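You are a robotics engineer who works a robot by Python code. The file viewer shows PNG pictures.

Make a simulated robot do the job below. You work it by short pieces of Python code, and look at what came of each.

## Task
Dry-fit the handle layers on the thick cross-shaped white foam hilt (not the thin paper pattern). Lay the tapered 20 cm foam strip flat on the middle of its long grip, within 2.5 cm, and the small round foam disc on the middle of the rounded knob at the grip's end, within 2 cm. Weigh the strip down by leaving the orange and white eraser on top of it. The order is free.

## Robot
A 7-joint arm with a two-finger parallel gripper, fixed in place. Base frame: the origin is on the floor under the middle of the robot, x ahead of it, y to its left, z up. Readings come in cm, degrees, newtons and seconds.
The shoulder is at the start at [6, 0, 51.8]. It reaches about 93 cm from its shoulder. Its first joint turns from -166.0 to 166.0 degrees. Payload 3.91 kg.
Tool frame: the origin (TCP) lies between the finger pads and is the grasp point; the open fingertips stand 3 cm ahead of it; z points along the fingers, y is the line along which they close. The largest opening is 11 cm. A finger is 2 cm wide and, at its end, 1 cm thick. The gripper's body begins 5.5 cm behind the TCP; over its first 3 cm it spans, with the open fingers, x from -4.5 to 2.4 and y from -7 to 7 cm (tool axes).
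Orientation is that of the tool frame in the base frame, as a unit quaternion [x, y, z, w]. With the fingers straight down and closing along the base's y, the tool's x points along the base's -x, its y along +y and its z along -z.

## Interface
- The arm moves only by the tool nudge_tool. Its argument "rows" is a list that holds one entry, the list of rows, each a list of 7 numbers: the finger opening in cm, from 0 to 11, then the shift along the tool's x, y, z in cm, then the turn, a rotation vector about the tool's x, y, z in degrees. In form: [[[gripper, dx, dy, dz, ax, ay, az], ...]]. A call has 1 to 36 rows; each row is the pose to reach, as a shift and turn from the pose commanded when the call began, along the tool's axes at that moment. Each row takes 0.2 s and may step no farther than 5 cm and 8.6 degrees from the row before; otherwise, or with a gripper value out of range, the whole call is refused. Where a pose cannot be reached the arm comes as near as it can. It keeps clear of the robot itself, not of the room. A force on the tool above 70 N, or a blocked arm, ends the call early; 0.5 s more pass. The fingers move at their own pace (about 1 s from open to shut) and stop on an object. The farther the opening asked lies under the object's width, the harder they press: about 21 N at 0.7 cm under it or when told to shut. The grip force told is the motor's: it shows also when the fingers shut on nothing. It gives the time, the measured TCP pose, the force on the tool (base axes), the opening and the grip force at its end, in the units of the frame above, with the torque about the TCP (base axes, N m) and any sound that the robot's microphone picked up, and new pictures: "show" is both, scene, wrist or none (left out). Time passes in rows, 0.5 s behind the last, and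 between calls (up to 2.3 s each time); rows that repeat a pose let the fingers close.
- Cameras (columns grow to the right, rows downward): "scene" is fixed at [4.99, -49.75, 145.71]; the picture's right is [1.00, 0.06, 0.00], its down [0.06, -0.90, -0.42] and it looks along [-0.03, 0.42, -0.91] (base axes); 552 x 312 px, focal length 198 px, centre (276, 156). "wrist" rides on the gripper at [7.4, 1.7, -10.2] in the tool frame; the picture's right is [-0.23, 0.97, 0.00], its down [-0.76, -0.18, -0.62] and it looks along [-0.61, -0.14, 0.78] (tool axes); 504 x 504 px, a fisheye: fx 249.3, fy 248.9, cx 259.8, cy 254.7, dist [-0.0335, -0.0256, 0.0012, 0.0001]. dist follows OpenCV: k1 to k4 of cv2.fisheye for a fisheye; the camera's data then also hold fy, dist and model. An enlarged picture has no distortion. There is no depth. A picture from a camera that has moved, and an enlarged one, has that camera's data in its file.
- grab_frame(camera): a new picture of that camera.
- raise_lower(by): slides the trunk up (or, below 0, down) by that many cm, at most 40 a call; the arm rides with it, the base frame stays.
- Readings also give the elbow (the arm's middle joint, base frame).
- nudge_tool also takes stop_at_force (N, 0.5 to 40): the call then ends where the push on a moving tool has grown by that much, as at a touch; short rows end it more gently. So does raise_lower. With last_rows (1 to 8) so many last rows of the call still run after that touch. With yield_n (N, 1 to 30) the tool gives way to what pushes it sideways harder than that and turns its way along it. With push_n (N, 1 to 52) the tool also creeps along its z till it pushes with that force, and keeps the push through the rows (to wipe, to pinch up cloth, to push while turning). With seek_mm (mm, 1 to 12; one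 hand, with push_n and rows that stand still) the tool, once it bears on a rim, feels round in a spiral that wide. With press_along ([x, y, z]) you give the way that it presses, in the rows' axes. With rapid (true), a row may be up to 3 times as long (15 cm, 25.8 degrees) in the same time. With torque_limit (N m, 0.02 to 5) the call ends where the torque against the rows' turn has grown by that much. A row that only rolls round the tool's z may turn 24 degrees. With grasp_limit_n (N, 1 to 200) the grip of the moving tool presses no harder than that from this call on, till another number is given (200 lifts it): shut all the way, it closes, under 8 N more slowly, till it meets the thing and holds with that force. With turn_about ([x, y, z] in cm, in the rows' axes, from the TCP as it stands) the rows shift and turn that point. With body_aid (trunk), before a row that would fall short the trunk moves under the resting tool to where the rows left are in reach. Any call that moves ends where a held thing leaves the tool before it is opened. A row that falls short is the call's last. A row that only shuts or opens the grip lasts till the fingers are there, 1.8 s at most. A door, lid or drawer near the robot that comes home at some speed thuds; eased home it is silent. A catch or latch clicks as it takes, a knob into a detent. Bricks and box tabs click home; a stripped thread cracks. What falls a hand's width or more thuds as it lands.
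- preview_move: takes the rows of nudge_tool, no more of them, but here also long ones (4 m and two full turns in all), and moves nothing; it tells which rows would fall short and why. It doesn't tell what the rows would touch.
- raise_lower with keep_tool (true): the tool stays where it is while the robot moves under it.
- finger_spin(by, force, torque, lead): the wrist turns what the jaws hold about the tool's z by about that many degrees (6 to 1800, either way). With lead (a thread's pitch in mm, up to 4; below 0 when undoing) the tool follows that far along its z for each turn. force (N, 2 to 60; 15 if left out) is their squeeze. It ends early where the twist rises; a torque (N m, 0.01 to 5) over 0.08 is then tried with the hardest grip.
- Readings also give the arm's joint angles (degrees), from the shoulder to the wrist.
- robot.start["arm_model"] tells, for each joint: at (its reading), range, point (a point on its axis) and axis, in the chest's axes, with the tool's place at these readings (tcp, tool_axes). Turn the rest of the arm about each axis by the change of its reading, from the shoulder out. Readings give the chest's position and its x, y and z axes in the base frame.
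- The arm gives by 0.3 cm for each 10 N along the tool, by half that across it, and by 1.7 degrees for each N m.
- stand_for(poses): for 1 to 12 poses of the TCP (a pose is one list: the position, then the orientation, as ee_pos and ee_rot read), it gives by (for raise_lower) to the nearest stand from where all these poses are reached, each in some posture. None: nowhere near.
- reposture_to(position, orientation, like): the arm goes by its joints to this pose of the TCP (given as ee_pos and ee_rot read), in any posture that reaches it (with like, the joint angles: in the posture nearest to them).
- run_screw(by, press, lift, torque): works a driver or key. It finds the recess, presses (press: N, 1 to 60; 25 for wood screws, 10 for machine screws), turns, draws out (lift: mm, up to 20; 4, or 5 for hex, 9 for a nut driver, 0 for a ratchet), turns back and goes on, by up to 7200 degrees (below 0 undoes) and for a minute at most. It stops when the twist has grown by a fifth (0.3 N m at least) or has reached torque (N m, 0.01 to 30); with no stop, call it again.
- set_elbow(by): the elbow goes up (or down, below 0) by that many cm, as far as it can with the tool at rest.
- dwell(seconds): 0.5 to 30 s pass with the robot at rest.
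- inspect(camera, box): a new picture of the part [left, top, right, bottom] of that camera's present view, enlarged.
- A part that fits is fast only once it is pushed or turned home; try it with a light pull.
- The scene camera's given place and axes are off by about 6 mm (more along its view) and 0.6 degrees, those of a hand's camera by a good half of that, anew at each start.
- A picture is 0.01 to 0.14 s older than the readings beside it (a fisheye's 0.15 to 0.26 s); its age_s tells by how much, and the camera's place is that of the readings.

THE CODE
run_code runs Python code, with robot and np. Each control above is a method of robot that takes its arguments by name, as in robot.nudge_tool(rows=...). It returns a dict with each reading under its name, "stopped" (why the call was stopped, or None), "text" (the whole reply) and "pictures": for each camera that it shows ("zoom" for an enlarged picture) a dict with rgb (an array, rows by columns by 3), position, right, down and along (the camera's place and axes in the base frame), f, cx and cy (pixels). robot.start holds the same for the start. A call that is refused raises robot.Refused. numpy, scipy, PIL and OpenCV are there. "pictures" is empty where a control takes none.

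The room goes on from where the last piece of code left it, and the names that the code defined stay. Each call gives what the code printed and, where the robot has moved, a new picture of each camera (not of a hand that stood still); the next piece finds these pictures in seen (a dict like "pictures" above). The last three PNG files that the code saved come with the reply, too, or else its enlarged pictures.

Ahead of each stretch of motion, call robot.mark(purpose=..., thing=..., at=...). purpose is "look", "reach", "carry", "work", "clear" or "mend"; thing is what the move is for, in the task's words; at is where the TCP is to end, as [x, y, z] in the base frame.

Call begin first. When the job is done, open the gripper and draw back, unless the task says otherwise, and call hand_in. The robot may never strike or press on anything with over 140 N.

Request:
begin()

```text
The code runs in /workdir/runs/start0.
time: 0.0
ee_pos: [33.67, 1.78, 83.21]
ee_rot: [0.0, 1.0, -0.001, 0.0]
contact_force: [-0.1, -0.2, -0.4]
torque: [-0.01, 0.01, 0.02]
gripper_width: 11.01
finger_force: 0.0
joint angles: [5.0, -11.8, 6.1, 83.4, 1.3, 108.3, 1.3]
elbow: [2.08, 0.68, 89.32]
trunk travel left (down, up): [-7.3, 11.7]
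chest position: [-0.05, 0.02, 51.68]
chest axes: [[1.0, 0.0, -0.0004], [0.0, 1.0, -0.0011], [0.0004, 0.0011, 1.0]]
at 0 s; pictures: scene, wrist
```

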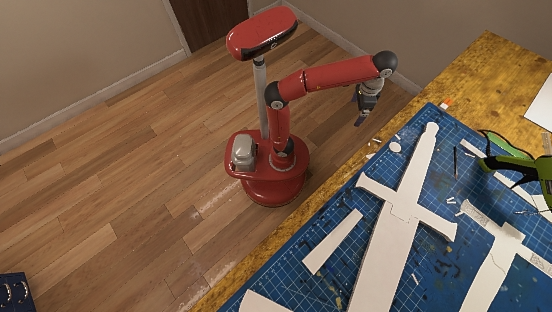

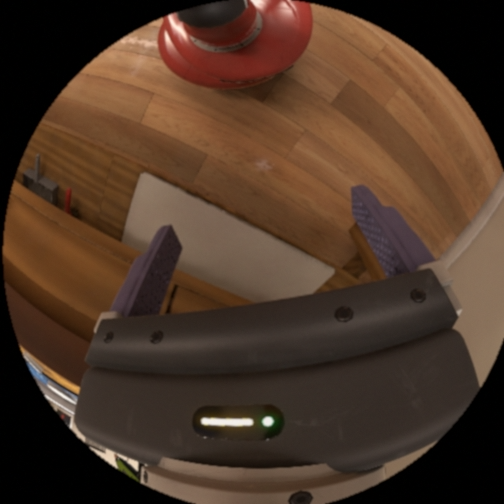

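```python
print(robot.start.keys())
print(robot.start['arm_model'])
for k,v in robot.start['pictures'].items():
    print(k,{a:b for a,b in v.items() if a!='rgb'})
r1=robot.inspect(camera='scene',box=[276,60,552,312])
r2=robot.inspect(camera='scene',box=[360,85,480,185])
r3=robot.inspect(camera='scene',box=[280,170,400,290])
for r in (r1,r2,r3):
    print({a:(b if a!='rgb' else b.shape) for a,b in r['pictures']['zoom'].items()})
```

```text
dict_keys(['stopped', 'text', 'time', 'ee_pos', 'ee_rot', 'contact_force', 'torque', 'gripper_width', 'finger_force', 'joint angles', 'elbow', 'trunk travel left (down, up)', 'chest position', 'chest axes', 'pictures', 'arm_model'])
{'at': [5.03, -11.75, 6.06, 83.37, 1.3, 108.32, 1.31], 'range': [[-164.0, 164.0], [-84.0, 118.0], [-147.0, 147.0], [2.0, 147.0], [-164.0, 164.0], [-115.0, 115.0], [-172.0, 172.0]], 'point': [[5.99, -0.04, -16.73], [5.98, -0.06, 0.02], [3.7, 0.13, 11.02], [2.09, 0.64, 37.45], [11.39, 0.93, 44.54], [33.69, 1.43, 51.93], [33.69, 1.44, 44.93]], 'axis': [[0.0004, 0.0011, -1.0], [0.0876, 0.9962, 0.0012], [-0.2033, 0.0167, 0.979], [-0.0157, 0.9997, -0.0204], [0.949, 0.0213, 0.3147], [-0.0229, 0.9997, 0.0011], [0.0004, 0.0012, -1.0]], 'slides': [False, False, False, False, False, False, False], 'tcp': [33.7, 1.46, 31.43], 'tool_axes': [[-1.0, 0.0, -0.0004], [0.0, 1.0, 0.0012], [0.0004, 0.0012, -1.0]]}
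scene {'position': array([  4.99, -49.75, 145.71]), 'right': array([0.9979, 0.0645, 0.    ]), 'down': array([ 0.0584, -0.9041, -0.4233]), 'along': array([-0.0273,  0.4224, -0.906 ]), 'f': 198.1, 'cx': 276.0, 'cy': 156.0, 'age_s': 0.125}
wrist {'position': array([26.37,  3.4 , 93.36]), 'right': array([ 2.268e-01,  9.739e-01, -6.000e-04]), 'down': array([ 0.7616, -0.177 ,  0.6235]), 'along': array([ 0.6071, -0.1419, -0.7818]), 'f': 249.3, 'cx': 259.8, 'cy': 254.7, 'fy': 248.9, 'dist': array([-0.0335, -0.0256,  0.0012,  0.0001]), 'model': 'fisheye', 'age_s': 0.165}
{'position': array([  4.99, -49.75, 145.71]), 'right': array([0.9979, 0.0645, 0.    ]), 'down': array([ 0.0584, -0.9041, -0.4233]), 'along': array([-0.0273,  0.4224, -0.906 ]), 'f': 245.2, 'cx': 210.3, 'cy': 118.9, 'age_s': 0.125, 'rgb': (312, 552, 3)}
{'position': array([  4.99, -49.75, 145.71]), 'right': array([0.9979, 0.0645, 0.    ]), 'down': array([ 0.0584, -0.9041, -0.4233]), 'along': array([-0.0273,  0.4224, -0.906 ]), 'f': 618.0, 'cx': -173.3, 'cy': 221.5, 'age_s': 0.125, 'rgb': (312, 552, 3)}
{'position': array([  4.99, -49.75, 145.71]), 'right': array([0.9979, 0.0645, 0.    ]), 'down': array([ 0.0584, -0.9041, -0.4233]), 'along': array([-0.0273,  0.4224, -0.906 ]), 'f': 515.0, 'cx': 109.6, 'cy': -36.4, 'age_s': 0.125, 'rgb': (312, 552, 3)}
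at 0 s; pictures: 002_zoom.png, 003_zoom.png, 004_zoom.png
```

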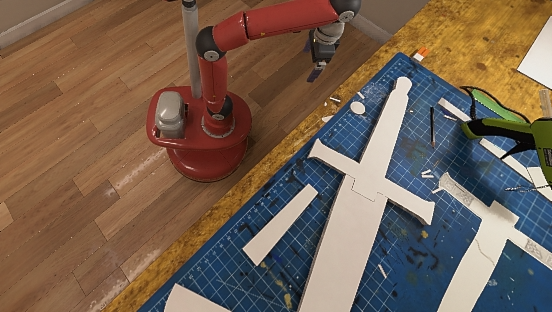

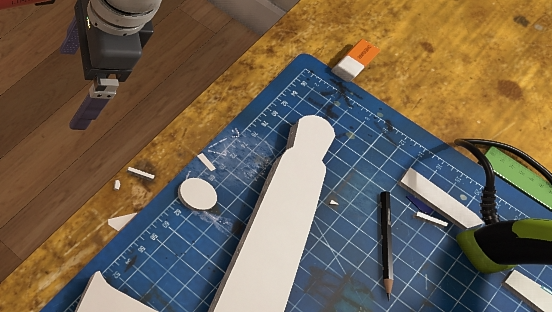

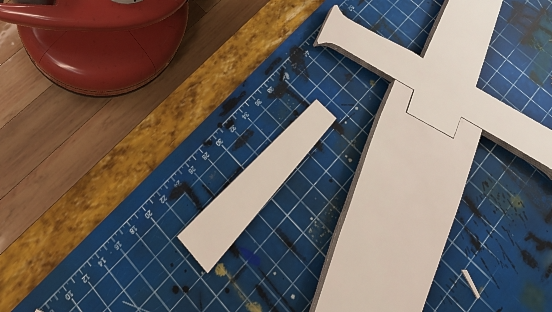

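```python
import cv2
from PIL import Image
S=robot.start['pictures']['scene']
K=6
mos=np.zeros((312*K,552*K,3),np.uint8)
tiles=[]
for t in range(78,312,50):
    t=min(t,260)
    for l in (230,320,410,460):
        r=robot.inspect(camera='scene',box=[l,t,l+92,t+52]); z=r['pictures']['zoom']
        tiles.append(z)
        mos[t*K:(t+52)*K,l*K:(l+92)*K]=z['rgb']
print(z['f'],z['cx'],z['cy'],(276-l)*6,(156-t)*6)
Image.fromarray(mos[78*K:200*K,340*K:500*K]).save('a.png')
Image.fromarray(mos[150*K:312*K,280*K:480*K]).save('b.png')
```

```text
1188.4 -1104.0 -624.0 -1104 -624
at 0 s; pictures: a.png, b.png
```

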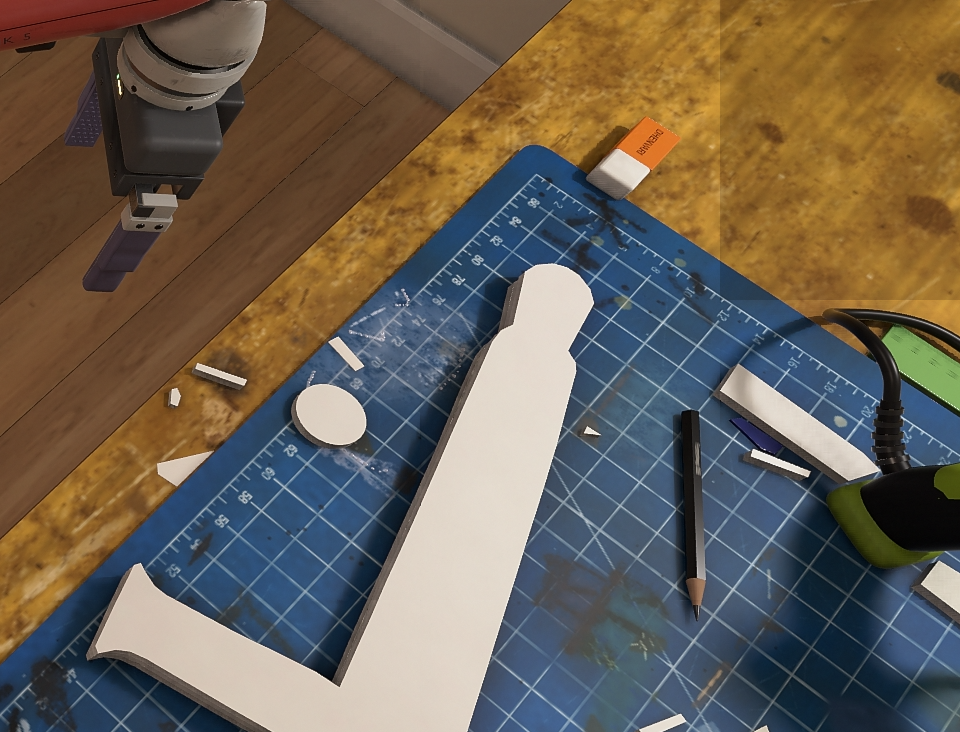

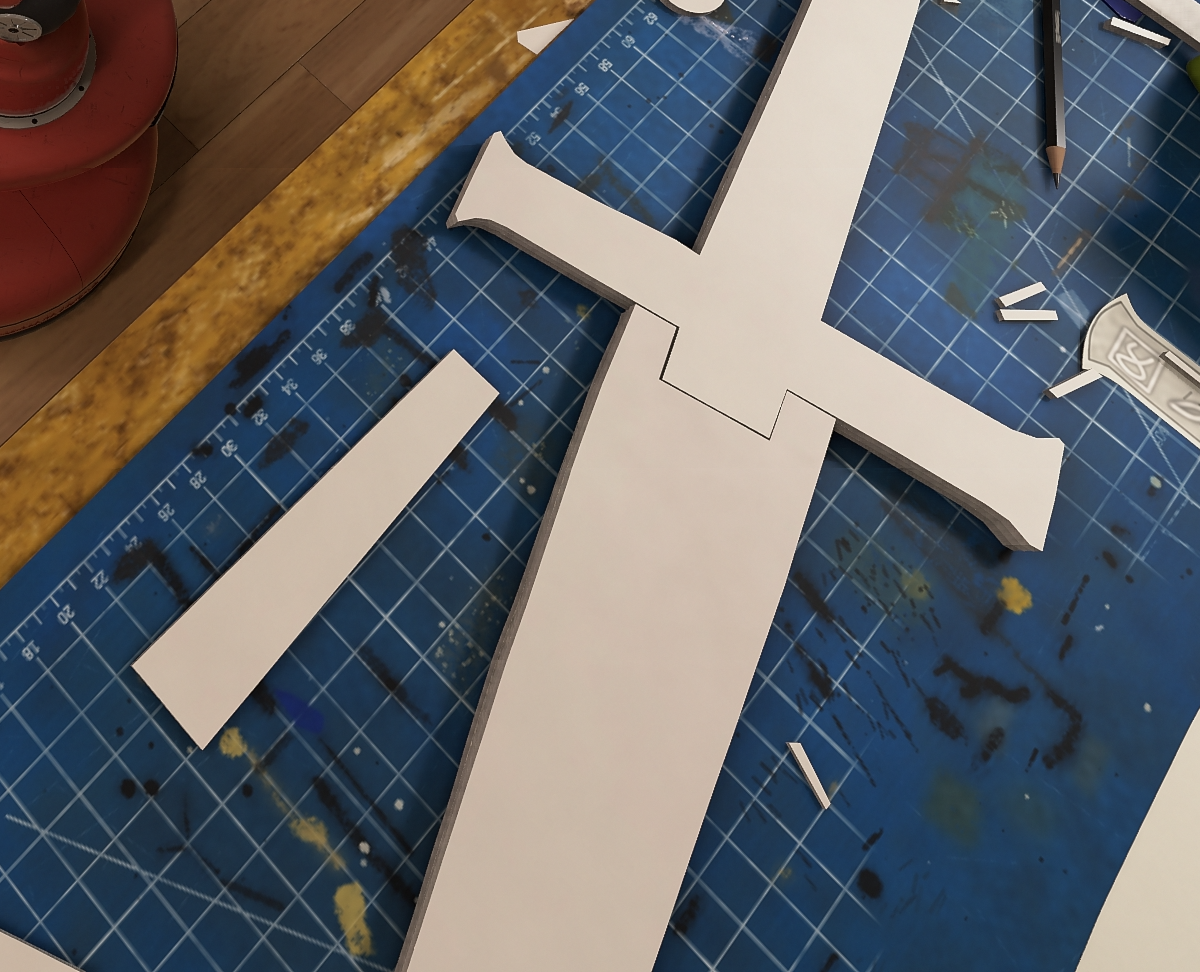

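```python
def ray(cam,u,v):
    if cam.get('model')=='fisheye':
        Km=np.array([[cam['f'],0,cam['cx']],[0,cam['fy'],cam['cy']],[0,0,1]])
        xd=(u-cam['cx'])/cam['f']; yd=(v-cam['cy'])/cam['fy']; td=np.hypot(xd,yd); k=cam['dist']; t=td
        for _ in range(30):
            t-= (t*(1+k[0]*t**2+k[1]*t**4+k[2]*t**6+k[3]*t**8)-td)/(1+3*k[0]*t**2+5*k[1]*t**4+7*k[2]*t**6+9*k[3]*t**8)
        d=np.cos(t)*cam['along']+np.sin(t)*(xd*cam['right']+yd*cam['down'])/max(td,1e-9)
    else:
        d=cam['along']+(u-cam['cx'])/cam['f']*cam['right']+(v-cam['cy'])/cam['f']*cam['down']
    return d/np.linalg.norm(d)
def onz(cam,u,v,z):
    d=ray(cam,u,v); p=np.array(cam['position']); return p+d*(z-p[2])/d[2]
def proj(cam,P):
    P=np.asarray(P,float)-cam['position']
    x=P@cam['right'];y=P@cam['down'];z=P@cam['along']
    if cam.get('model')=='fisheye':
        r=np.hypot(x,y);t=np.arctan2(r,z);k=cam['dist']
        td=t*(1+k[0]*t**2+k[1]*t**4+k[2]*t**6+k[3]*t**8)
        return np.stack([cam['cx']+cam['f']*td*x/r,cam['cy']+cam['fy']*td*y/r],-1)
    return np.stack([cam['cx']+cam['f']*x/z,cam['cy']+cam['f']*y/z],-1)
M=dict(S);M['rgb']=mos.copy();M['f']=1188.4;M['cx']=276*6;M['cy']=156*6
A=lambda u,v:(u+340*6,v+78*6)
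B=lambda u,v:(u+280*6,v+150*6)
strip_px=[B(455,349),B(498,394),B(202,749),B(132,665)]
for z in (70,72,74,75,76,78):
    c=np.array([onz(M,*p,z) for p in strip_px])
    print(z,np.linalg.norm((c[0]+c[1]-c[2]-c[3])/2),np.linalg.norm(c[0]-c[1]),np.linalg.norm(c[2]-c[3]),np.linalg.norm(onz(M,*B(31,651),z)-onz(M,*A(535,203),z)))
def ortho(cam,z,x0,x1,y0,y1,s=20,grid=5):
    xs=np.arange(x0,x1,1/s);ys=np.arange(y1,y0,-1/s)
    X,Y=np.meshgrid(xs,ys);uv=proj(cam,np.stack([X,Y,np.full_like(X,z)],-1)).astype(np.float32)
    im=cv2.remap(np.ascontiguousarray(cam['rgb']),uv[...,0]-.5,uv[...,1]-.5,cv2.INTER_CUBIC)
    if grid:
        for x in range(int(np.ceil(x0/grid))*grid,int(x1)+1,grid):
            for y in range(int(np.ceil(y0/grid))*grid,int(y1)+1,grid):
                cv2.drawMarker(im,(int((x-x0)*s),int((y1-y)*s)),(255,0,0),cv2.MARKER_CROSS,7,1)
            cv2.putText(im,str(x),(int((x-x0)*s),12),0,.45,(255,255,0),1)
        for y in range(int(np.ceil(y0/grid))*grid,int(y1)+1,grid):
            cv2.putText(im,str(y),(0,int((y1-y)*s)),0,.45,(255,255,0),1)
    return im
Image.fromarray(ortho(M,75,0,90,-70,20,12)).save('a.png')
```

```text
70 27.390214529732482 3.4939471234448027 5.454634148678717 92.37915194144648
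72 26.66665847294388 3.401648956136792 5.310541316855216 89.93880979532453
74 25.943102416155284 3.3093507888287768 5.166448485031713 87.49846764920257
75 25.581324387760976 3.2632017051747737 5.094402069119961 86.2782965761416
76 25.219546359366674 3.217052621520771 5.022355653208208 85.05812550308062
78 24.49599030257808 3.1247544542127605 4.878262821384702 82.61778335695867
at 0 s; pictures: a.png
```

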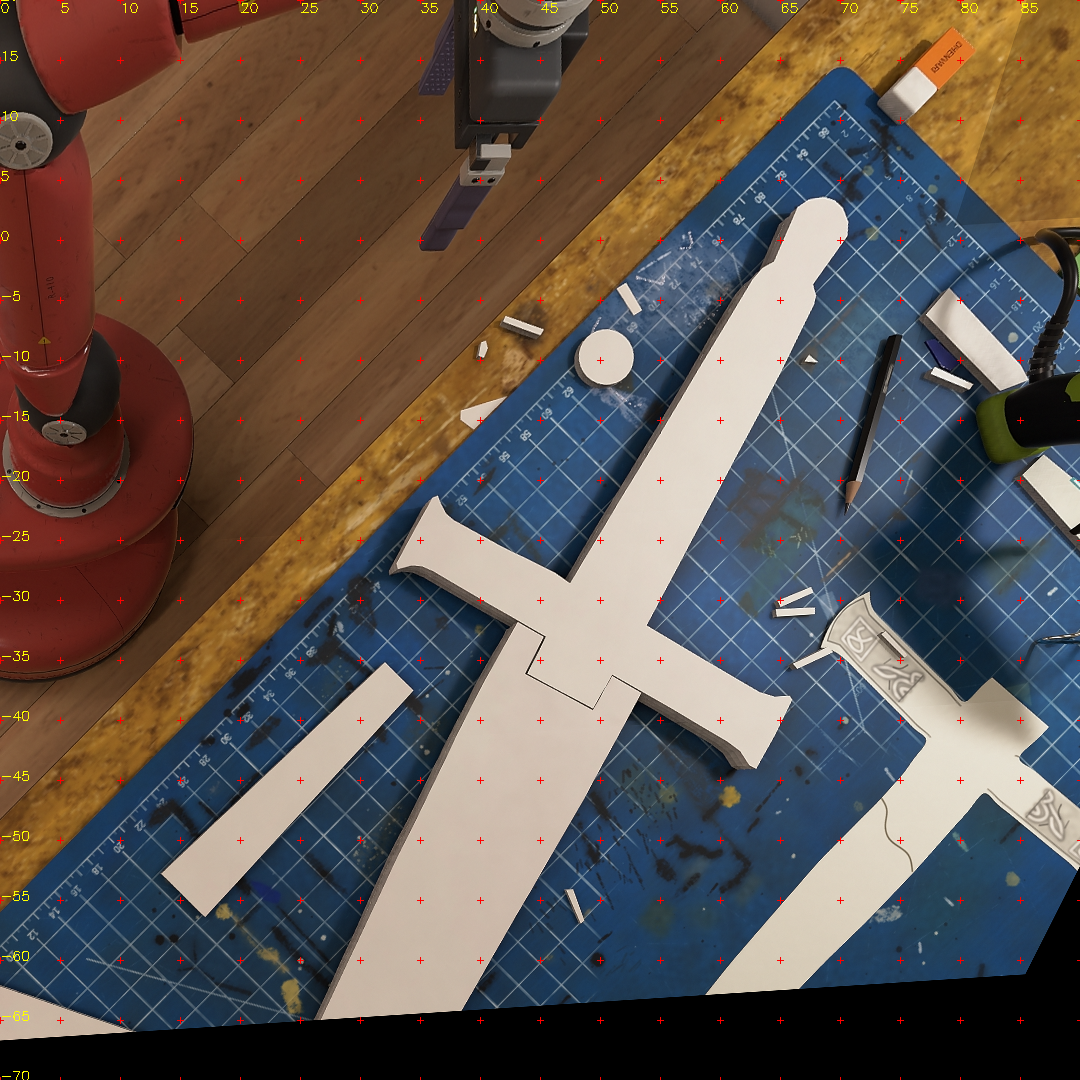

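```python
Image.fromarray(ortho(M,90,0,80,-65,15,14)).save('a.png')
def crop(cam,u0,v0,u1,v1,k):
    return cv2.resize(cam['rgb'][v0:v1,u0:u1],None,fx=k,fy=k,interpolation=cv2.INTER_CUBIC)
Image.fromarray(crop(M,*A(470,100),*A(700,400),4)).save('b.png')
Image.fromarray(np.hstack([crop(M,*A(280,370),*A(380,470),5),crop(M,*B(420,330),*B(520,430),5),crop(M,*B(120,655),*B(220,755),5)])).save('c.png')
```

```text
at 0 s; pictures: a.png, b.png, c.png
```

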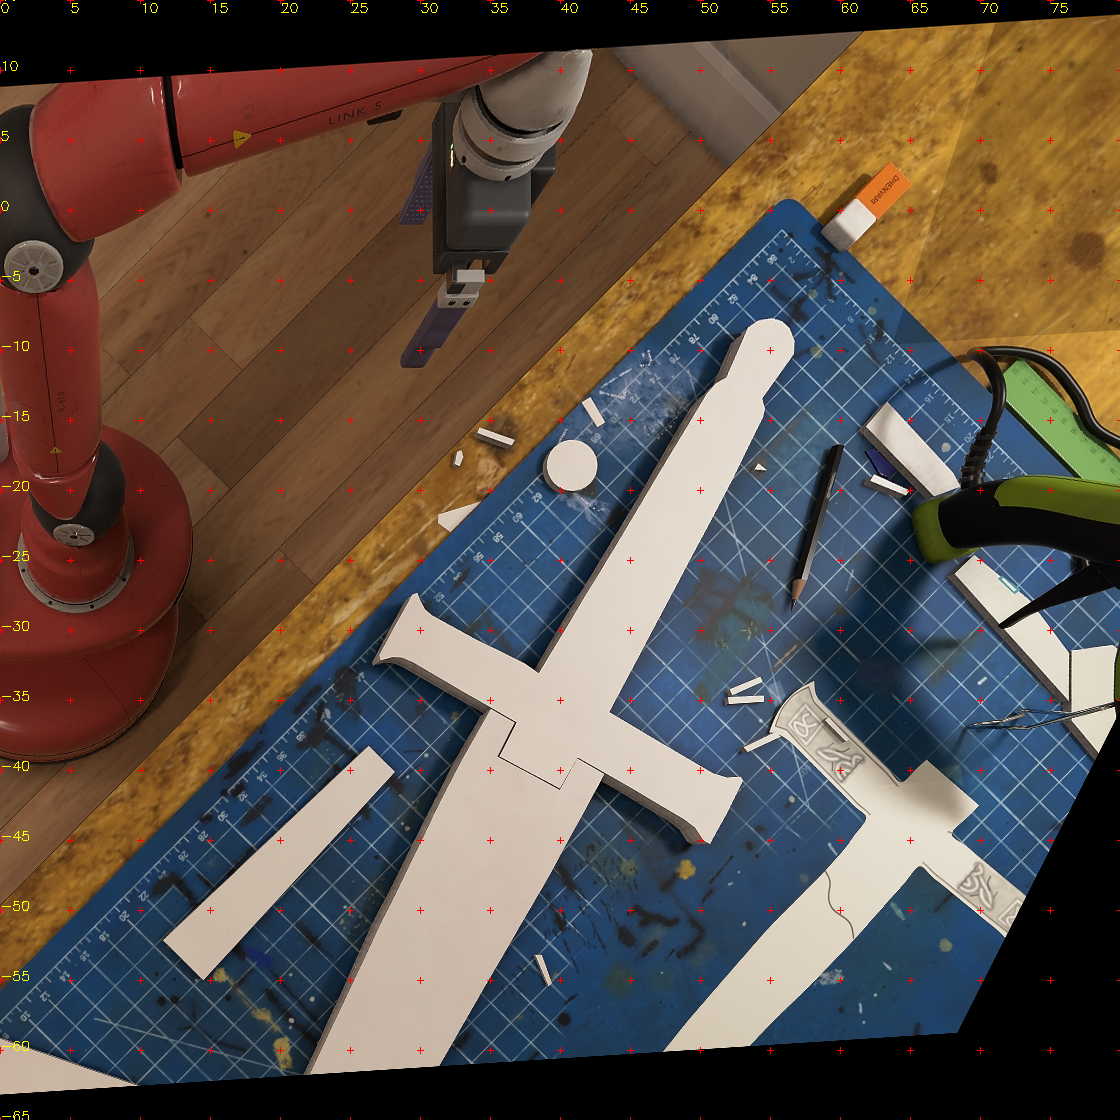

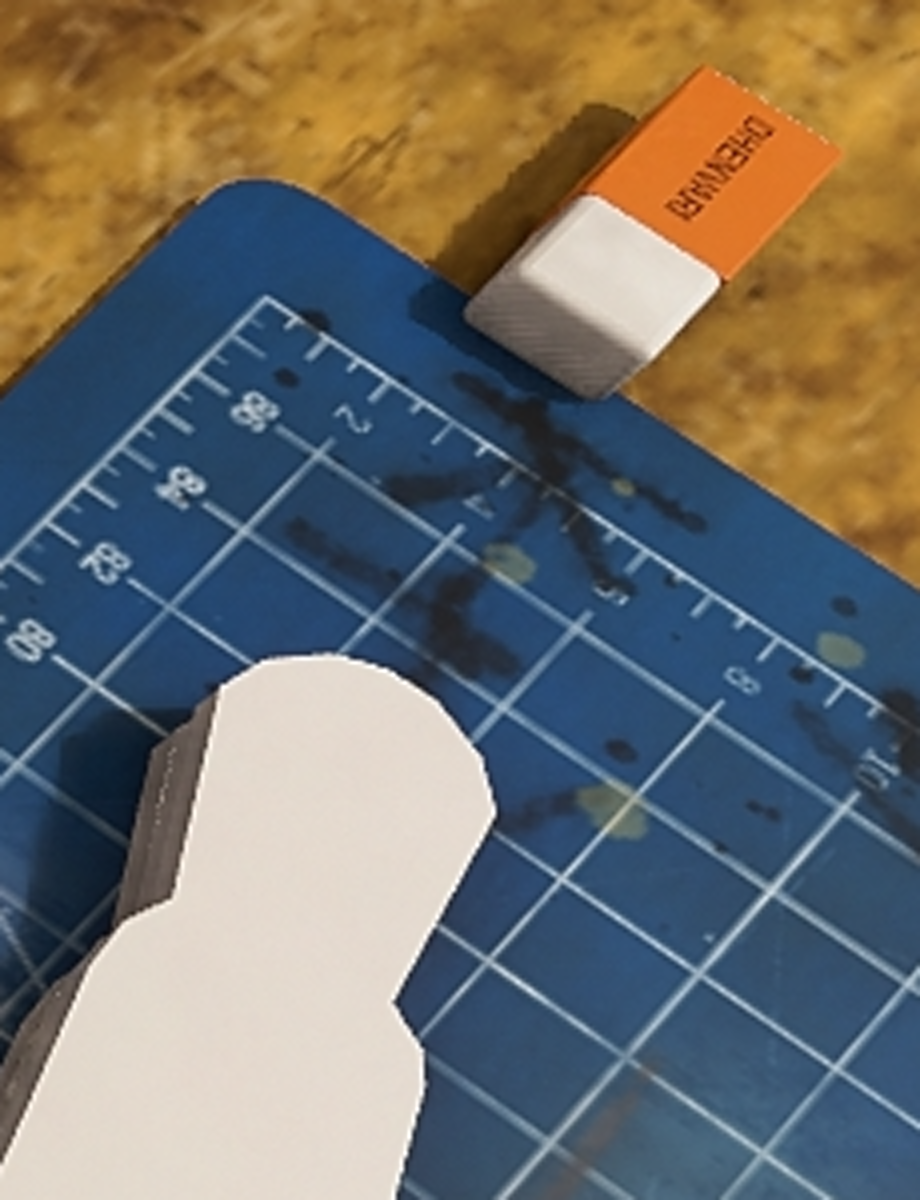

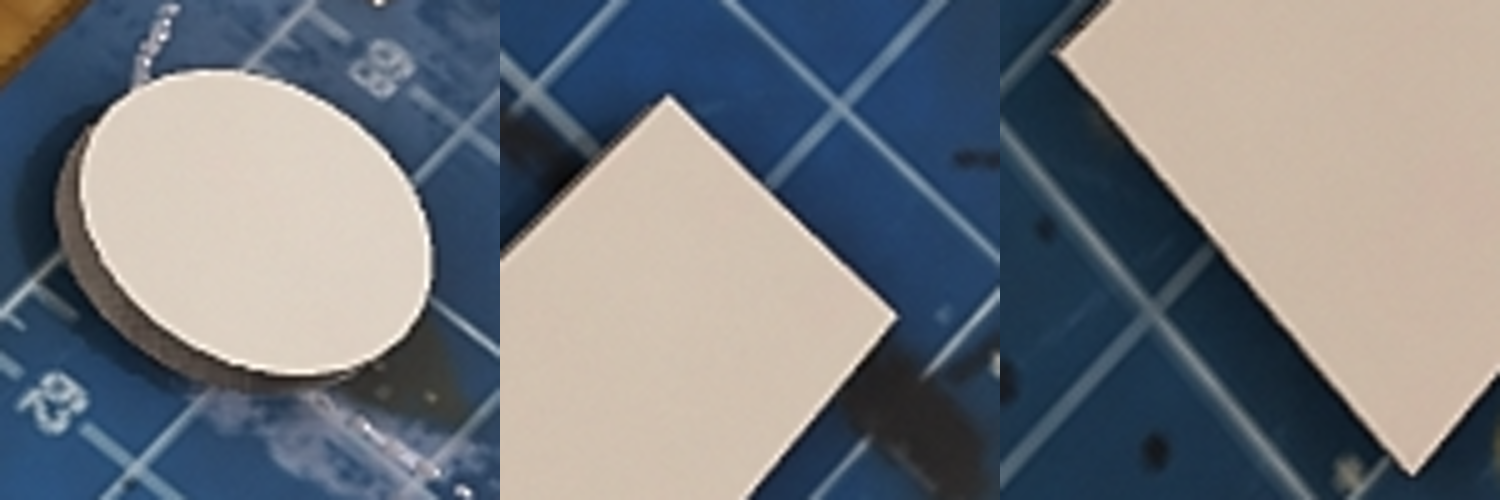

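```python
from scipy.optimize import minimize_scalar, least_squares
from scipy.spatial.transform import Rotation as R, Slerp
def thick(top,bot,z0=90):
    pb=onz(M,*bot,z0)
    r=minimize_scalar(lambda h:np.linalg.norm(proj(M,pb+[0,0,h])-top),bounds=(0,5),method='bounded');return round(r.x,2),round(r.fun,2)
b=lambda u,v:np.array(A(470+u/4,100+v/4))
c=lambda u,v:np.array(A(280+u/5,370+v/5))
print('hilt',thick(b(219,690),b(155,745)))
print('eraser',thick(b(520,262),b(462,320)),thick(b(660,352),b(600,402)))
print('disc',thick(c(140,308),c(118,326)))
print('disc c',onz(M,*c(257,222),90.5))
print('strip',[onz(M,*p,90.5).round(2) for p in strip_px])
print('eraser',[onz(M,*b(*p),91.2).round(2) for p in [(705,66),(840,152),(655,352),(520,262)]])
Image.fromarray(ortho(M,91.5,25,65,-45,-5,28,grid=5)).save('a.png')
r=robot.inspect(camera='scene',box=[435,94,457,114])
Image.fromarray(r['pictures']['zoom']['rgb']).save('b.png')
Image.fromarray(mos[78*6:,400*6:]).save('c.png')
```

```text
hilt (np.float64(1.31), np.float64(0.4))
eraser (np.float64(1.2), np.float64(1.41)) (np.float64(1.12), np.float64(0.14))
disc (np.float64(0.43), np.float64(0.14))
disc c [ 40.5215176 -18.5001783  90.5      ]
strip [array([ 26.17, -38.34,  90.5 ]), array([ 27.89, -40.22,  90.5 ]), array([ 14.39, -54.88,  90.5 ]), array([ 11.57, -52.08,  90.5 ])]
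eraser [array([62.27,  2.31, 91.2 ]), array([63.75,  0.8 , 91.2 ]), array([59.99, -3.06, 91.2 ]), array([58.53, -1.54, 91.2 ])]
at 0 s; pictures: a.png, b.png, c.png
```

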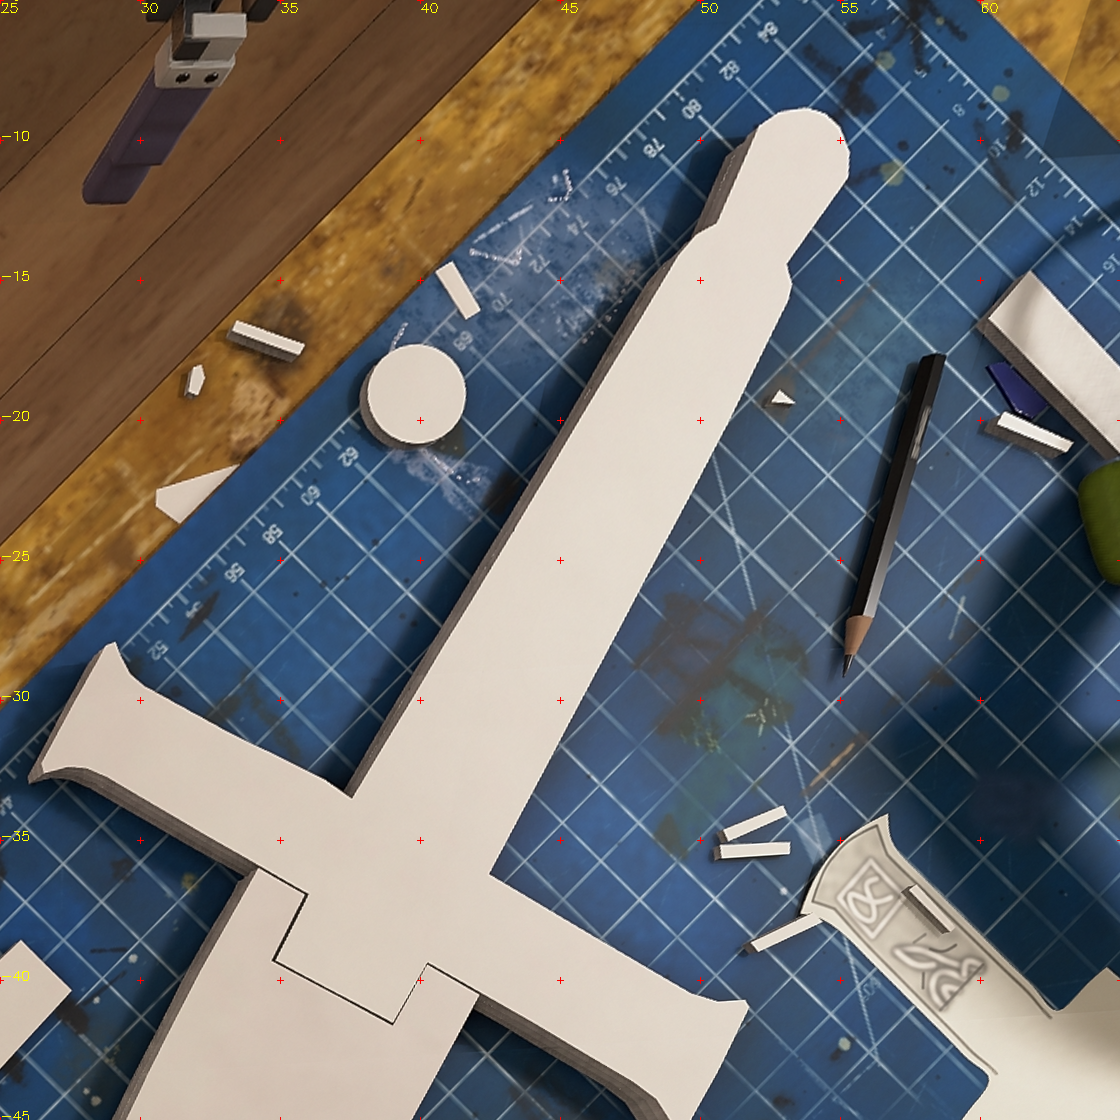

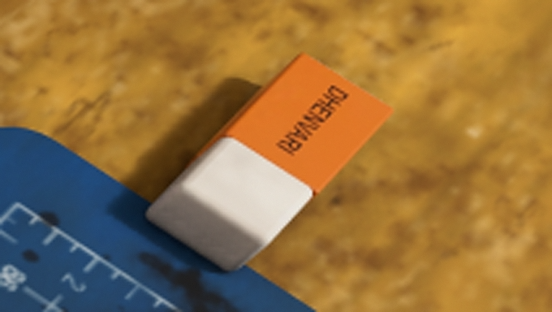

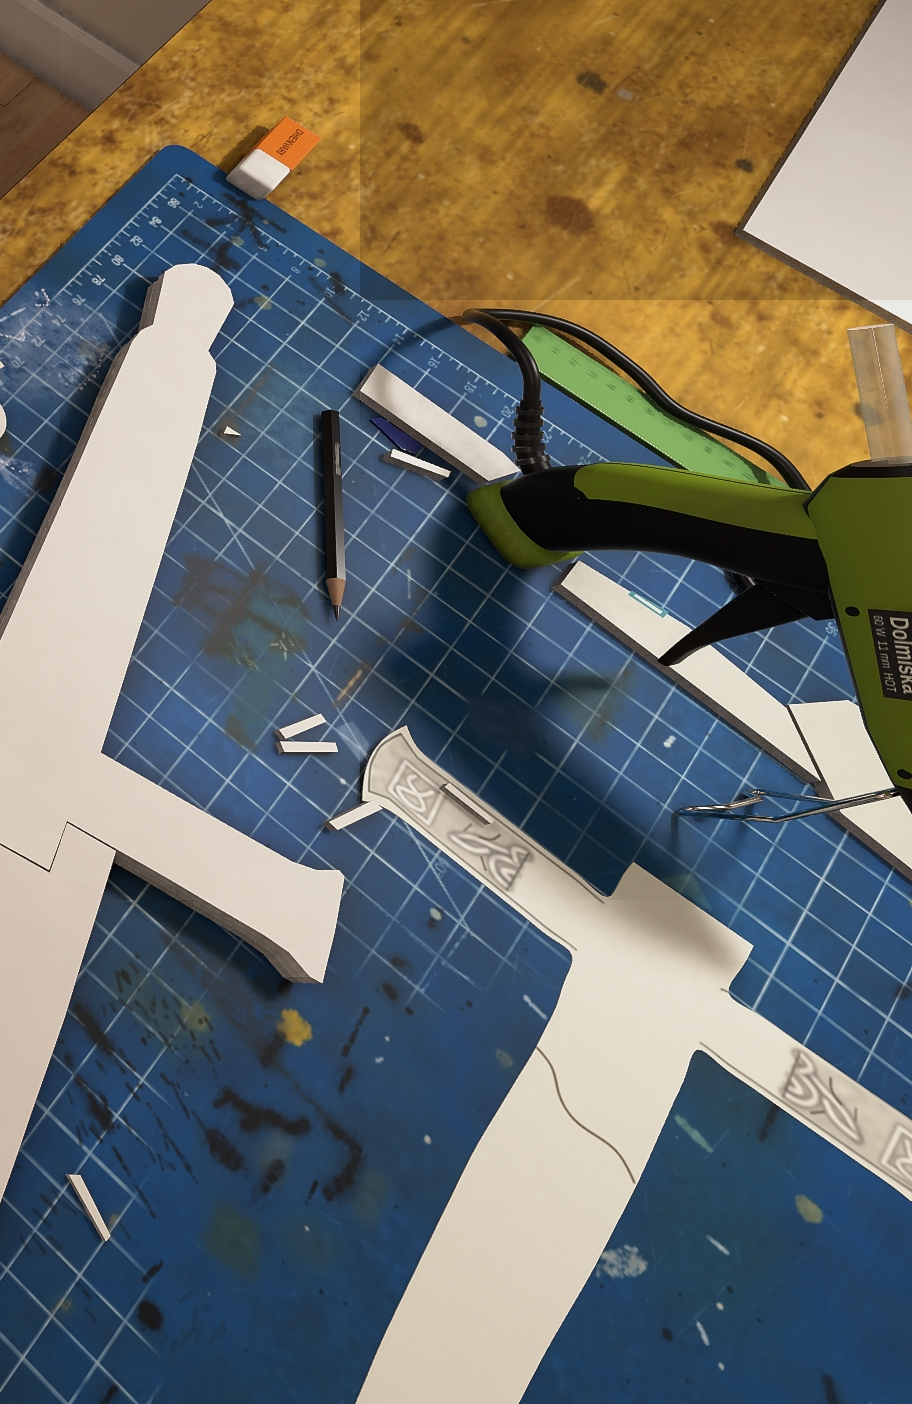

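```python
am=robot.start['arm_model']
def fk(q,chest):
    Rr=np.eye(3);t=np.zeros(3);pts=[]
    for i in range(7):
        p=np.array(am['point'][i]);a=np.array(am['axis'][i]);a=a/np.linalg.norm(a)
        pts.append(Rr@p+t+chest)
        Ri=R.from_rotvec(a*np.radians(q[i]-am['at'][i])).as_matrix()
        t=t+Rr@(p-Ri@p);Rr=Rr@Ri
    return Rr@np.array(am['tcp'])+t+chest,Rr@np.array(am['tool_axes']).T,np.array(pts)
R0=R.from_quat([0,1,0,0])
def ori(yaw,lean=0,laz=None):
    laz=yaw if laz is None else laz
    ax=np.array([np.sin(np.radians(laz)),-np.cos(np.radians(laz)),0])
    return R.from_rotvec(ax*np.radians(lean))*R.from_euler('z',yaw,degrees=True)*R0
def ik(p,Ro,q0,chest):
    def f(q):
        t,Rr,pts=fk(q,chest)
        return np.r_[t-p,(R.from_matrix(Rr)*Ro.inv()).as_rotvec()*50,0.002*q[2],0.0002*(q-q0)]
    rg=np.array(am['range']);s=least_squares(f,np.clip(q0,rg[:,0]+.1,rg[:,1]-.1),bounds=(rg[:,0],rg[:,1]));return s.x,np.linalg.norm(s.fun[:6])
def clear(pts):
    best=99
    for a,b_ in ((pts[1],pts[3]),(pts[3],pts[5])):
        for s in np.linspace(0,1,40):
            P=a+(b_-a)*s;d=(P[1]-P[0]+49.3)/2**.5
            best=min(best,np.hypot(max(d,0),max(P[2]-90,0)))
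    return best
ch=np.array([0,0,51.68+11.6])
tests={'strip':([20,-46.4,93],ori(45.3)),'striph':([20,-46.4,95.5],ori(45.3)),'place':([46,-24.3,94.5],ori(60.7)),'placeh':([46,-24.3,96.5],ori(60.7)),'disc':([40.5,-18.5,93],ori(55)),'knob':([53.1,-11.4,94.5],ori(50)),'knobh':([53.1,-11.4,96],ori(50)),'er':([60.4,-1.1,93],ori(45.8,20)),'erh':([60.4,-1.1,96],ori(45.8,20)),'erp':([45.5,-25.2,95],ori(60.7,20)),'erph':([45.5,-25.2,97.5],ori(60.7,20))}
for k,(p,o) in tests.items():
    q0=np.array([-np.degrees(np.arctan2(p[1],p[0]-6)),20,0,40,0,110,0.])
    q,e=ik(np.array(p),o,q0,ch)
    print(k,q.round(0),round(e,2),round(clear(fk(q,ch)[2]),1),robot.stand_for(poses=[list(p)+list(o.as_quat())])['text'])
robot.inspect(camera='wrist',box=[90,150,460,340])
```

```text
strip [  73.   23.    0.   43.   -0.  114. -118.] 0.0 13.1 by: None
striph [  73.   23.   -0.   41.    0.  115. -118.] 1.53 13.7 by: None
place [ 31.  21.  -0.  44.  -0. 115. -92.] 0.09 13.3 by: None
placeh [ 31.  20.  -0.  44.   0. 115. -92.] 1.66 14.0 by: None
disc [ 28.   5.   0.  69.  -0. 106. -83.] 0.0 18.9 by: 10.0
knob [ 13.  23.  -0.  41.   0. 115. -64.] 0.78 13.7 by: None
knobh [ 13.  23.  -0.  41.   0. 115. -64.] 1.94 14.3 by: None
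er [  7.  25.   0.  42.  16. 100. -48.] 0.0 13.3 by: None
erh [  7.  33.   0.  24.  17. 111. -45.] 0.0 10.8 by: None
erp [ 58.  25.  36.  43.   6. 115. -83.] 0.02 11.5 by: None
erph [ 64.  26.  50.  43.   0. 115. -79.] 1.86 11.8 by: None
at 0 s; pictures: scene, wrist, 037_zoom.png
```

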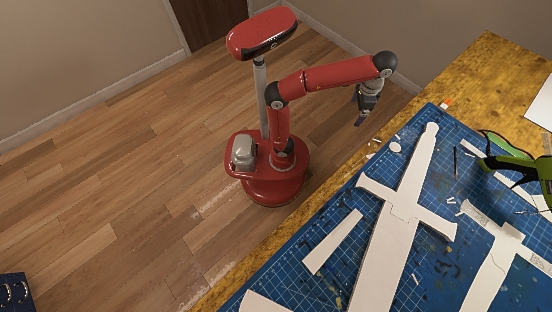

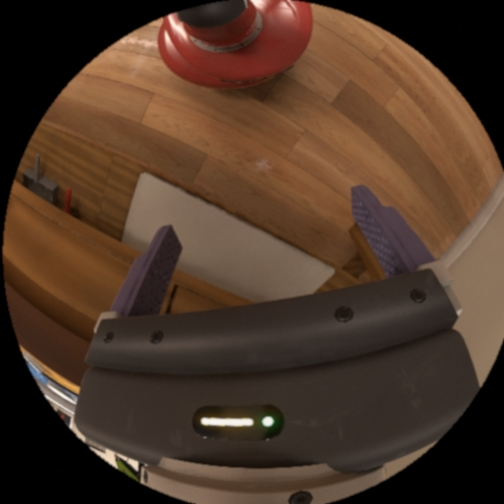

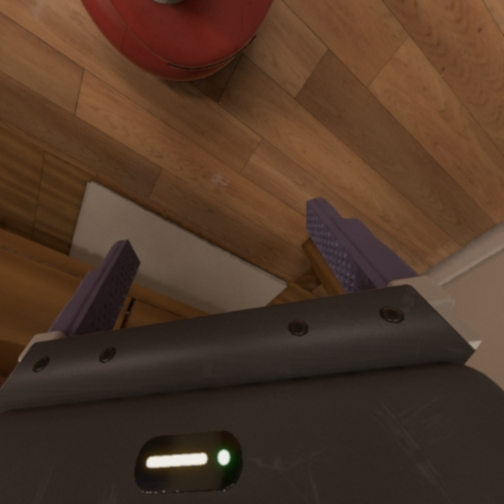

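```python
robot.mark(purpose='reach',thing='tapered foam strip',at=[33.7,1.8,94.9])
last=robot.raise_lower(by=11.7)
print(last['text'])
def rows_for(poses,p0,r0):
    out=[]
    for g,p,o in poses:
        out.append([float(g)]+[float(x) for x in r0.inv().apply(np.array(p,float)-p0)]+[float(x) for x in np.degrees((r0.inv()*o).as_rotvec())])
    return [out]
cp=np.array(last['ee_pos']);cr=R.from_quat(last['ee_rot'])
for k,(p,o) in tests.items():
    r=robot.preview_move(rows=rows_for([(6,p,o)],cp,cr));print(k,r['text'])
print(r.keys())
```

```text
time: 2.0
ee_pos: [33.76, 1.56, 94.78]
ee_rot: [0.0, 1.0, -0.001, 0.0]
contact_force: [-0.4, 0.1, -0.2]
torque: [-0.01, -0.01, 0.01]
gripper_width: 11.01
finger_force: 0.1
joint angles: [4.7, -11.9, 5.8, 83.6, 1.2, 108.2, 1.3]
elbow: [2.35, 0.57, 100.63]
trunk travel left (down, up): [-19.0, 0.0]
chest position: [-0.05, -0.03, 63.55]
chest axes: [[1.0, 0.0, -0.0004], [0.0, 1.0, -0.0012], [0.0004, 0.0012, 1.0]]
strip every row is in reach
striph would fall short: row 1 (row 1: joint 6 at its end (1 is at the shoulder); short by 3.2 cm and 3.0 degrees; no clear posture reaches the last pose from here; it does with the tool turned by [-21.0, -21.0, 0.0] degrees about the base axes; with body_aid the robot looks for a place from which the rows are in reach)
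place every row is in reach
placeh would fall short: row 1 (row 1: joint 6 at its end (1 is at the shoulder); short by 3.6 cm and 8.0 degrees; no clear posture reaches the last pose from here; it does with the tool turned by [-7.0, -13.0, 0.0] degrees about the base axes; with body_aid the robot looks for a place from which the rows are in reach)
disc every row is in reach
knob would fall short: row 1 (row 1: joint 6 at its end (1 is at the shoulder); short by 1.0 cm and 2.0 degrees; no clear posture reaches the last pose from here; it does with the tool turned by [-10.0, -11.0, 0.0] degrees about the base axes; with body_aid the robot looks for a place from which the rows are in reach)
knobh would fall short: row 1 (row 1: joint 6 at its end (1 is at the shoulder); short by 3.8 cm and 8.0 degrees; no clear posture reaches the last pose from here; it does with the tool turned by [-19.0, -23.0, 0.0] degrees about the base axes; with body_aid the robot looks for a place from which the rows are in reach)
er every row is in reach
erh every row is in reach
erp every row is in reach
erph would fall short: row 1 (row 1: joint 6 at its end (1 is at the shoulder); short by 3.2 cm and 7.0 degrees; no clear posture reaches the last pose from here; it does with the tool turned by [-14.0, -25.0, -10.0] degrees about the base axes; with body_aid the robot looks for a place from which the rows are in reach)
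dict_keys(['stopped', 'text', 'would fall short', 'pictures'])
at 2 s; pictures: scene, wrist
```

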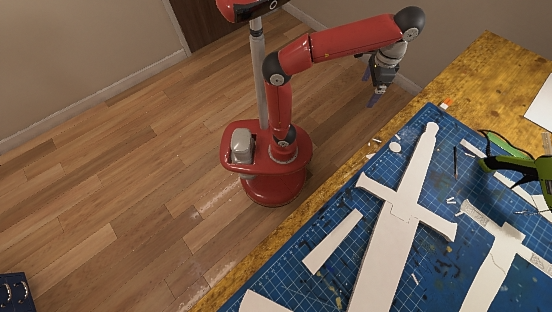

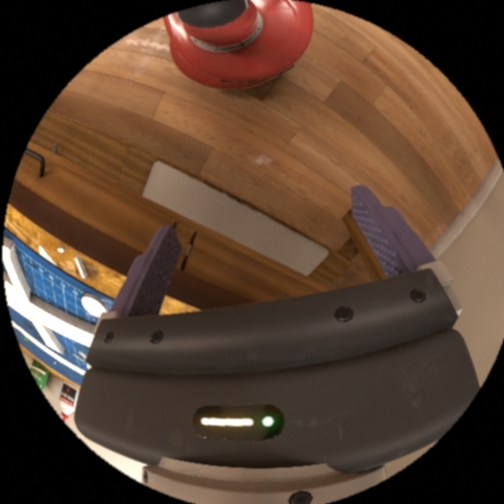

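```python
def tri(obs):
    Am=np.zeros((3,3));bm=np.zeros(3)
    for cam,u,v in obs:
        d=ray(cam,u,v);P=np.eye(3)-np.outer(d,d);Am+=P;bm+=P@cam['position']
    X=np.linalg.solve(Am,bm)
    return X.round(2),[round(float(np.linalg.norm(np.cross(X-cam['position'],ray(cam,u,v)))),2) for cam,u,v in obs]
W1=seen['wrist']
print(tri([(M,*c(257,222)),(W1,92,305)]))
ch=np.array(last['chest position'])
print(fk(last['joint angles'],ch)[0],last['ee_pos'])
def zmax(r,lean):
    lo,hi=85,115
    for _ in range(9):
        m=(lo+hi)/2;q,e=ik(np.array([6+r,0,m]),ori(0,lean),np.array([0,15,0,50,0,110,0.]),ch)
        if e<0.02 and q[5]<114.5 and q[3]>25: lo=m
        else: hi=m
    return round(lo,1)
for r_ in (28,35,40,44,46.8,48.5,55):
    print(r_,[zmax(r_,l) for l in (0,3,6,10,15,20,25)])
z1=robot.inspect(camera='wrist',box=[0,215,140,355])['pictures']['zoom']
z2=robot.inspect(camera='scene',box=[325,45,435,115])['pictures']['zoom']
for z_,n in ((z1,'a.png'),(z2,'b.png')):
    im=cv2.resize(z_['rgb'],None,fx=2,fy=2,interpolation=cv2.INTER_CUBIC)
    for P in [onz(M,*c(257,222),90.5)]+[onz(M,*p,90.5) for p in strip_px]+[onz(M,*B(*p),91.3) for p in ((500,131),(699,254),(821,321),(455,223))]+[cp+cr.apply([x,y,3]) for x in(-1,1) for y in (-5.5,-6.5,5.5,6.5)]:
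        u=proj(z_,P)*2;cv2.circle(im,(int(u[0]),int(u[1])),3,(255,0,0),-1)
    Image.fromarray(im).save(n)
```

```text
(array([ 39.99, -18.91,  91.16]), [0.09, 0.09])
[33.58317503  1.4083823  94.9285324 ] [33.76, 1.56, 94.78]
28 [98.4, 100.0, 101.6, 103.6, 106.3, 108.8, 111.4]
35 [98.1, 99.7, 101.2, 103.3, 105.9, 108.4, 110.7]
40 [97.1, 98.7, 100.2, 102.3, 104.8, 107.2, 109.4]
44 [95.7, 97.3, 98.9, 100.9, 103.4, 105.7, 107.6]
46.8 [94.4, 96.0, 97.6, 99.6, 102.1, 104.2, 105.9]
48.5 [93.5, 95.1, 96.7, 98.7, 101.1, 103.0, 104.8]
55 [88.8, 90.4, 91.9, 93.6, 95.7, 97.8, 99.9]
at 2 s; pictures: a.png, b.png
```

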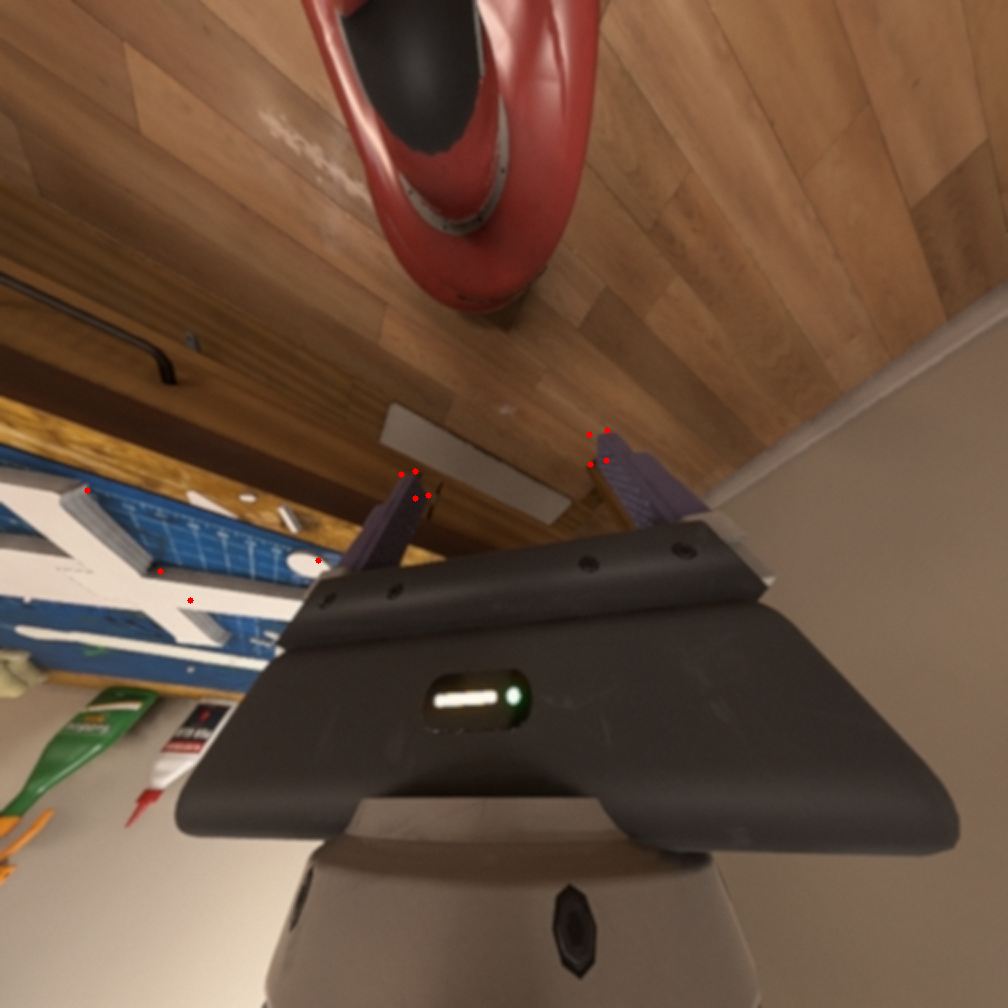

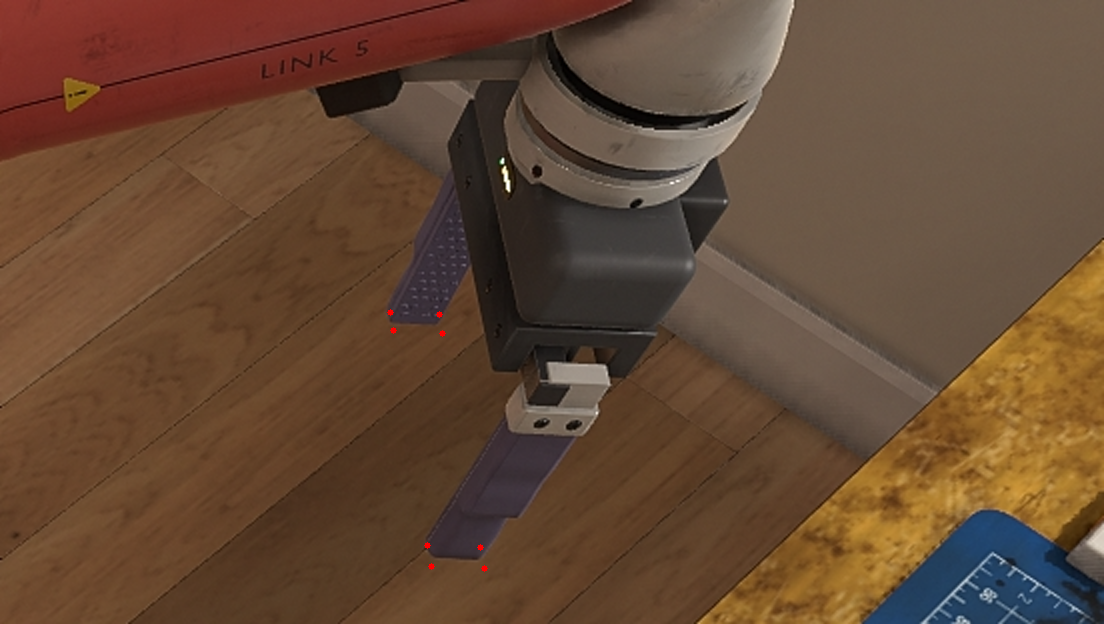

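```python
from scipy.interpolate import PchipInterpolator
def state():
    return last['gripper_width'],np.array(last['ee_pos']),R.from_quat(last['ee_rot'])
def plan(wps,n,g0=None,ease=True):
    g,p0,r0=state();g0=min(g,11) if g0 is None else g0
    V=np.array([[g0,*p0,0,0,0]]+[[w[0],*w[1],*np.degrees((r0.inv()*w[2]).as_rotvec())] for w in wps],float)
    d=np.diff(V,axis=0);s=np.r_[0,np.cumsum(np.sqrt((d[:,1:4]**2).sum(1)+(0.35*d[:,4:]**2*0.35).sum(1))+1e-3)]
    f=PchipInterpolator(s/s[-1],V);t=np.arange(1,n+1)/n
    if ease:t=(1-np.cos(np.pi*t))/2
    return [(float(np.clip(v[0],0,11)),v[1:4],r0*R.from_rotvec(np.radians(v[4:]))) for v in f(t)]
def check(poses,verbose=False):
    g,p0,r0=state();rows=rows_for(poses,p0,r0)
    q=np.array(last['joint angles']);cl=[];q6=[];es=[]
    for g,p,o in poses:
        q,e=ik(p,o,q,ch);cl.append(clear(fk(q,ch)[2]));q6.append(q[5]);es.append(e)
        if verbose:print(np.round(p,1),q.round(0),round(e,2))
    a=np.vstack([np.zeros(7),rows[0]]);d=np.diff(a,axis=0)
    pv=robot.preview_move(rows=rows)
    print('clear',round(min(cl),1),'q6',round(max(q6),1),'err',round(max(es),2),'step',np.linalg.norm(d[:,1:4],axis=1).max().round(1),np.linalg.norm(d[:,4:],axis=1).max().round(1),pv['text'])
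    return pv['text'].startswith('every row')
def go(poses,**kw):
    global last
    g,p0,r0=state()
    last=robot.nudge_tool(rows=rows_for(poses,p0,r0),**kw);print(last['text']);return last
def tcp(tip,o): return np.array(tip,float)-o.apply([0,0,3])
oh=ori(45.3,10,-90)
ph=tcp([20.0,-46.3,94.0],oh)
ps=plan([(9.5,[34.5,-10,97.8],ori(11,3,-30)),(7,[29,-30,98.6],ori(30,8,-65)),(5.6,ph,oh)],22)
if check(ps,True):
    robot.mark(purpose='reach',thing='tapered foam strip',at=list(ph))
    go(ps)
```

```text
[33.8  1.3 94.9] [ -3. -12.   0.  83.  -0. 108.   3.] 0.0
[33.9  0.6 95.1] [ -2. -11.  -0.  83.  -0. 108.   1.] 0.0
[34.1 -0.7 95.5] [  1. -11.  -0.  82.  -0. 109.  -3.] 0.0
[34.3 -2.3 96.1] [  4. -11.  -0.  80.  -0. 109.  -8.] 0.0
[34.4 -4.4 96.7] [  8. -10.  -0.  79.  -1. 109. -14.] 0.0
[34.5 -6.9 97.4] [ 13.  -9.  -0.  76.  -1. 110. -21.] 0.0
[34.5 -9.7 97.8] [ 18.  -8.  -0.  74.  -1. 110. -29.] 0.0
[ 34.3 -12.8  98. ] [ 23.  -6.  -0.  73.  -1. 110. -37.] 0.0
[ 33.8 -16.1  98.2] [ 29.  -5.  -0.  71.  -2. 110. -46.] 0.0
[ 32.8 -19.6  98.4] [ 35.  -4.  -0.  69.  -2. 109. -56.] 0.0
[ 31.6 -23.1  98.5] [ 40.  -2.  -0.  68.  -2. 108. -65.] 0.0
[ 30.3 -26.6  98.6] [ 46.  -0.  -0.  66.  -2. 108. -74.] 0.0
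[ 29.1 -29.9  98.6] [ 51.   2.  -0.  63.  -2. 107. -82.] 0.0
[ 27.8 -32.9  98.5] [ 55.   5.  -0.  60.  -2. 107. -89.] 0.0
[ 26.4 -35.8  98.3] [ 59.   7.  -0.  57.  -2. 107. -96.] 0.0
[ 24.9 -38.3  98.1] [  63.   10.   -0.   54.   -2.  107. -101.] 0.0
[ 23.6 -40.5  97.8] [  65.   12.   -0.   52.   -2.  107. -106.] 0.0
[ 22.4 -42.4  97.5] [  68.   14.   -0.   49.   -3.  107. -111.] 0.0
[ 21.4 -43.9  97.3] [  69.   16.   -0.   47.   -3.  108. -114.] 0.0
[ 20.6 -44.9  97.1] [  71.   17.   -0.   46.   -3.  108. -116.] 0.0
[ 20.2 -45.6  97. ] [  71.   18.   -0.   44.   -3.  108. -118.] 0.0
[ 20.  -45.8  97. ] [  71.   18.   -0.   44.   -3.  108. -118.] 0.0
clear 16.3 q6 110.2 err 0.0 step 3.7 3.6 every row is in reach
time: 7.3
ee_pos: [20.02, -45.6, 97.06]
ee_rot: [-0.383, 0.92, -0.077, -0.032]
contact_force: [-1.6, 0.9, -0.6]
torque: [0.03, 0.0, 0.01]
gripper_width: 5.62
finger_force: 0.0
joint angles: [52.7, 20.7, -35.7, 43.5, 11.9, 109.1, -125.9]
elbow: [13.93, -14.16, 97.52]
joints allow a turn about the tool's z of: [310.0, -50.0]
trunk travel left (down, up): [-19.0, 0.0]
chest position: [0.09, 0.04, 63.45]
chest axes: [[1.0, 0.0, -0.0005], [0.0, 1.0, 0.0011], [0.0005, -0.0011, 1.0]]
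at 7 s; pictures: scene, wrist
```

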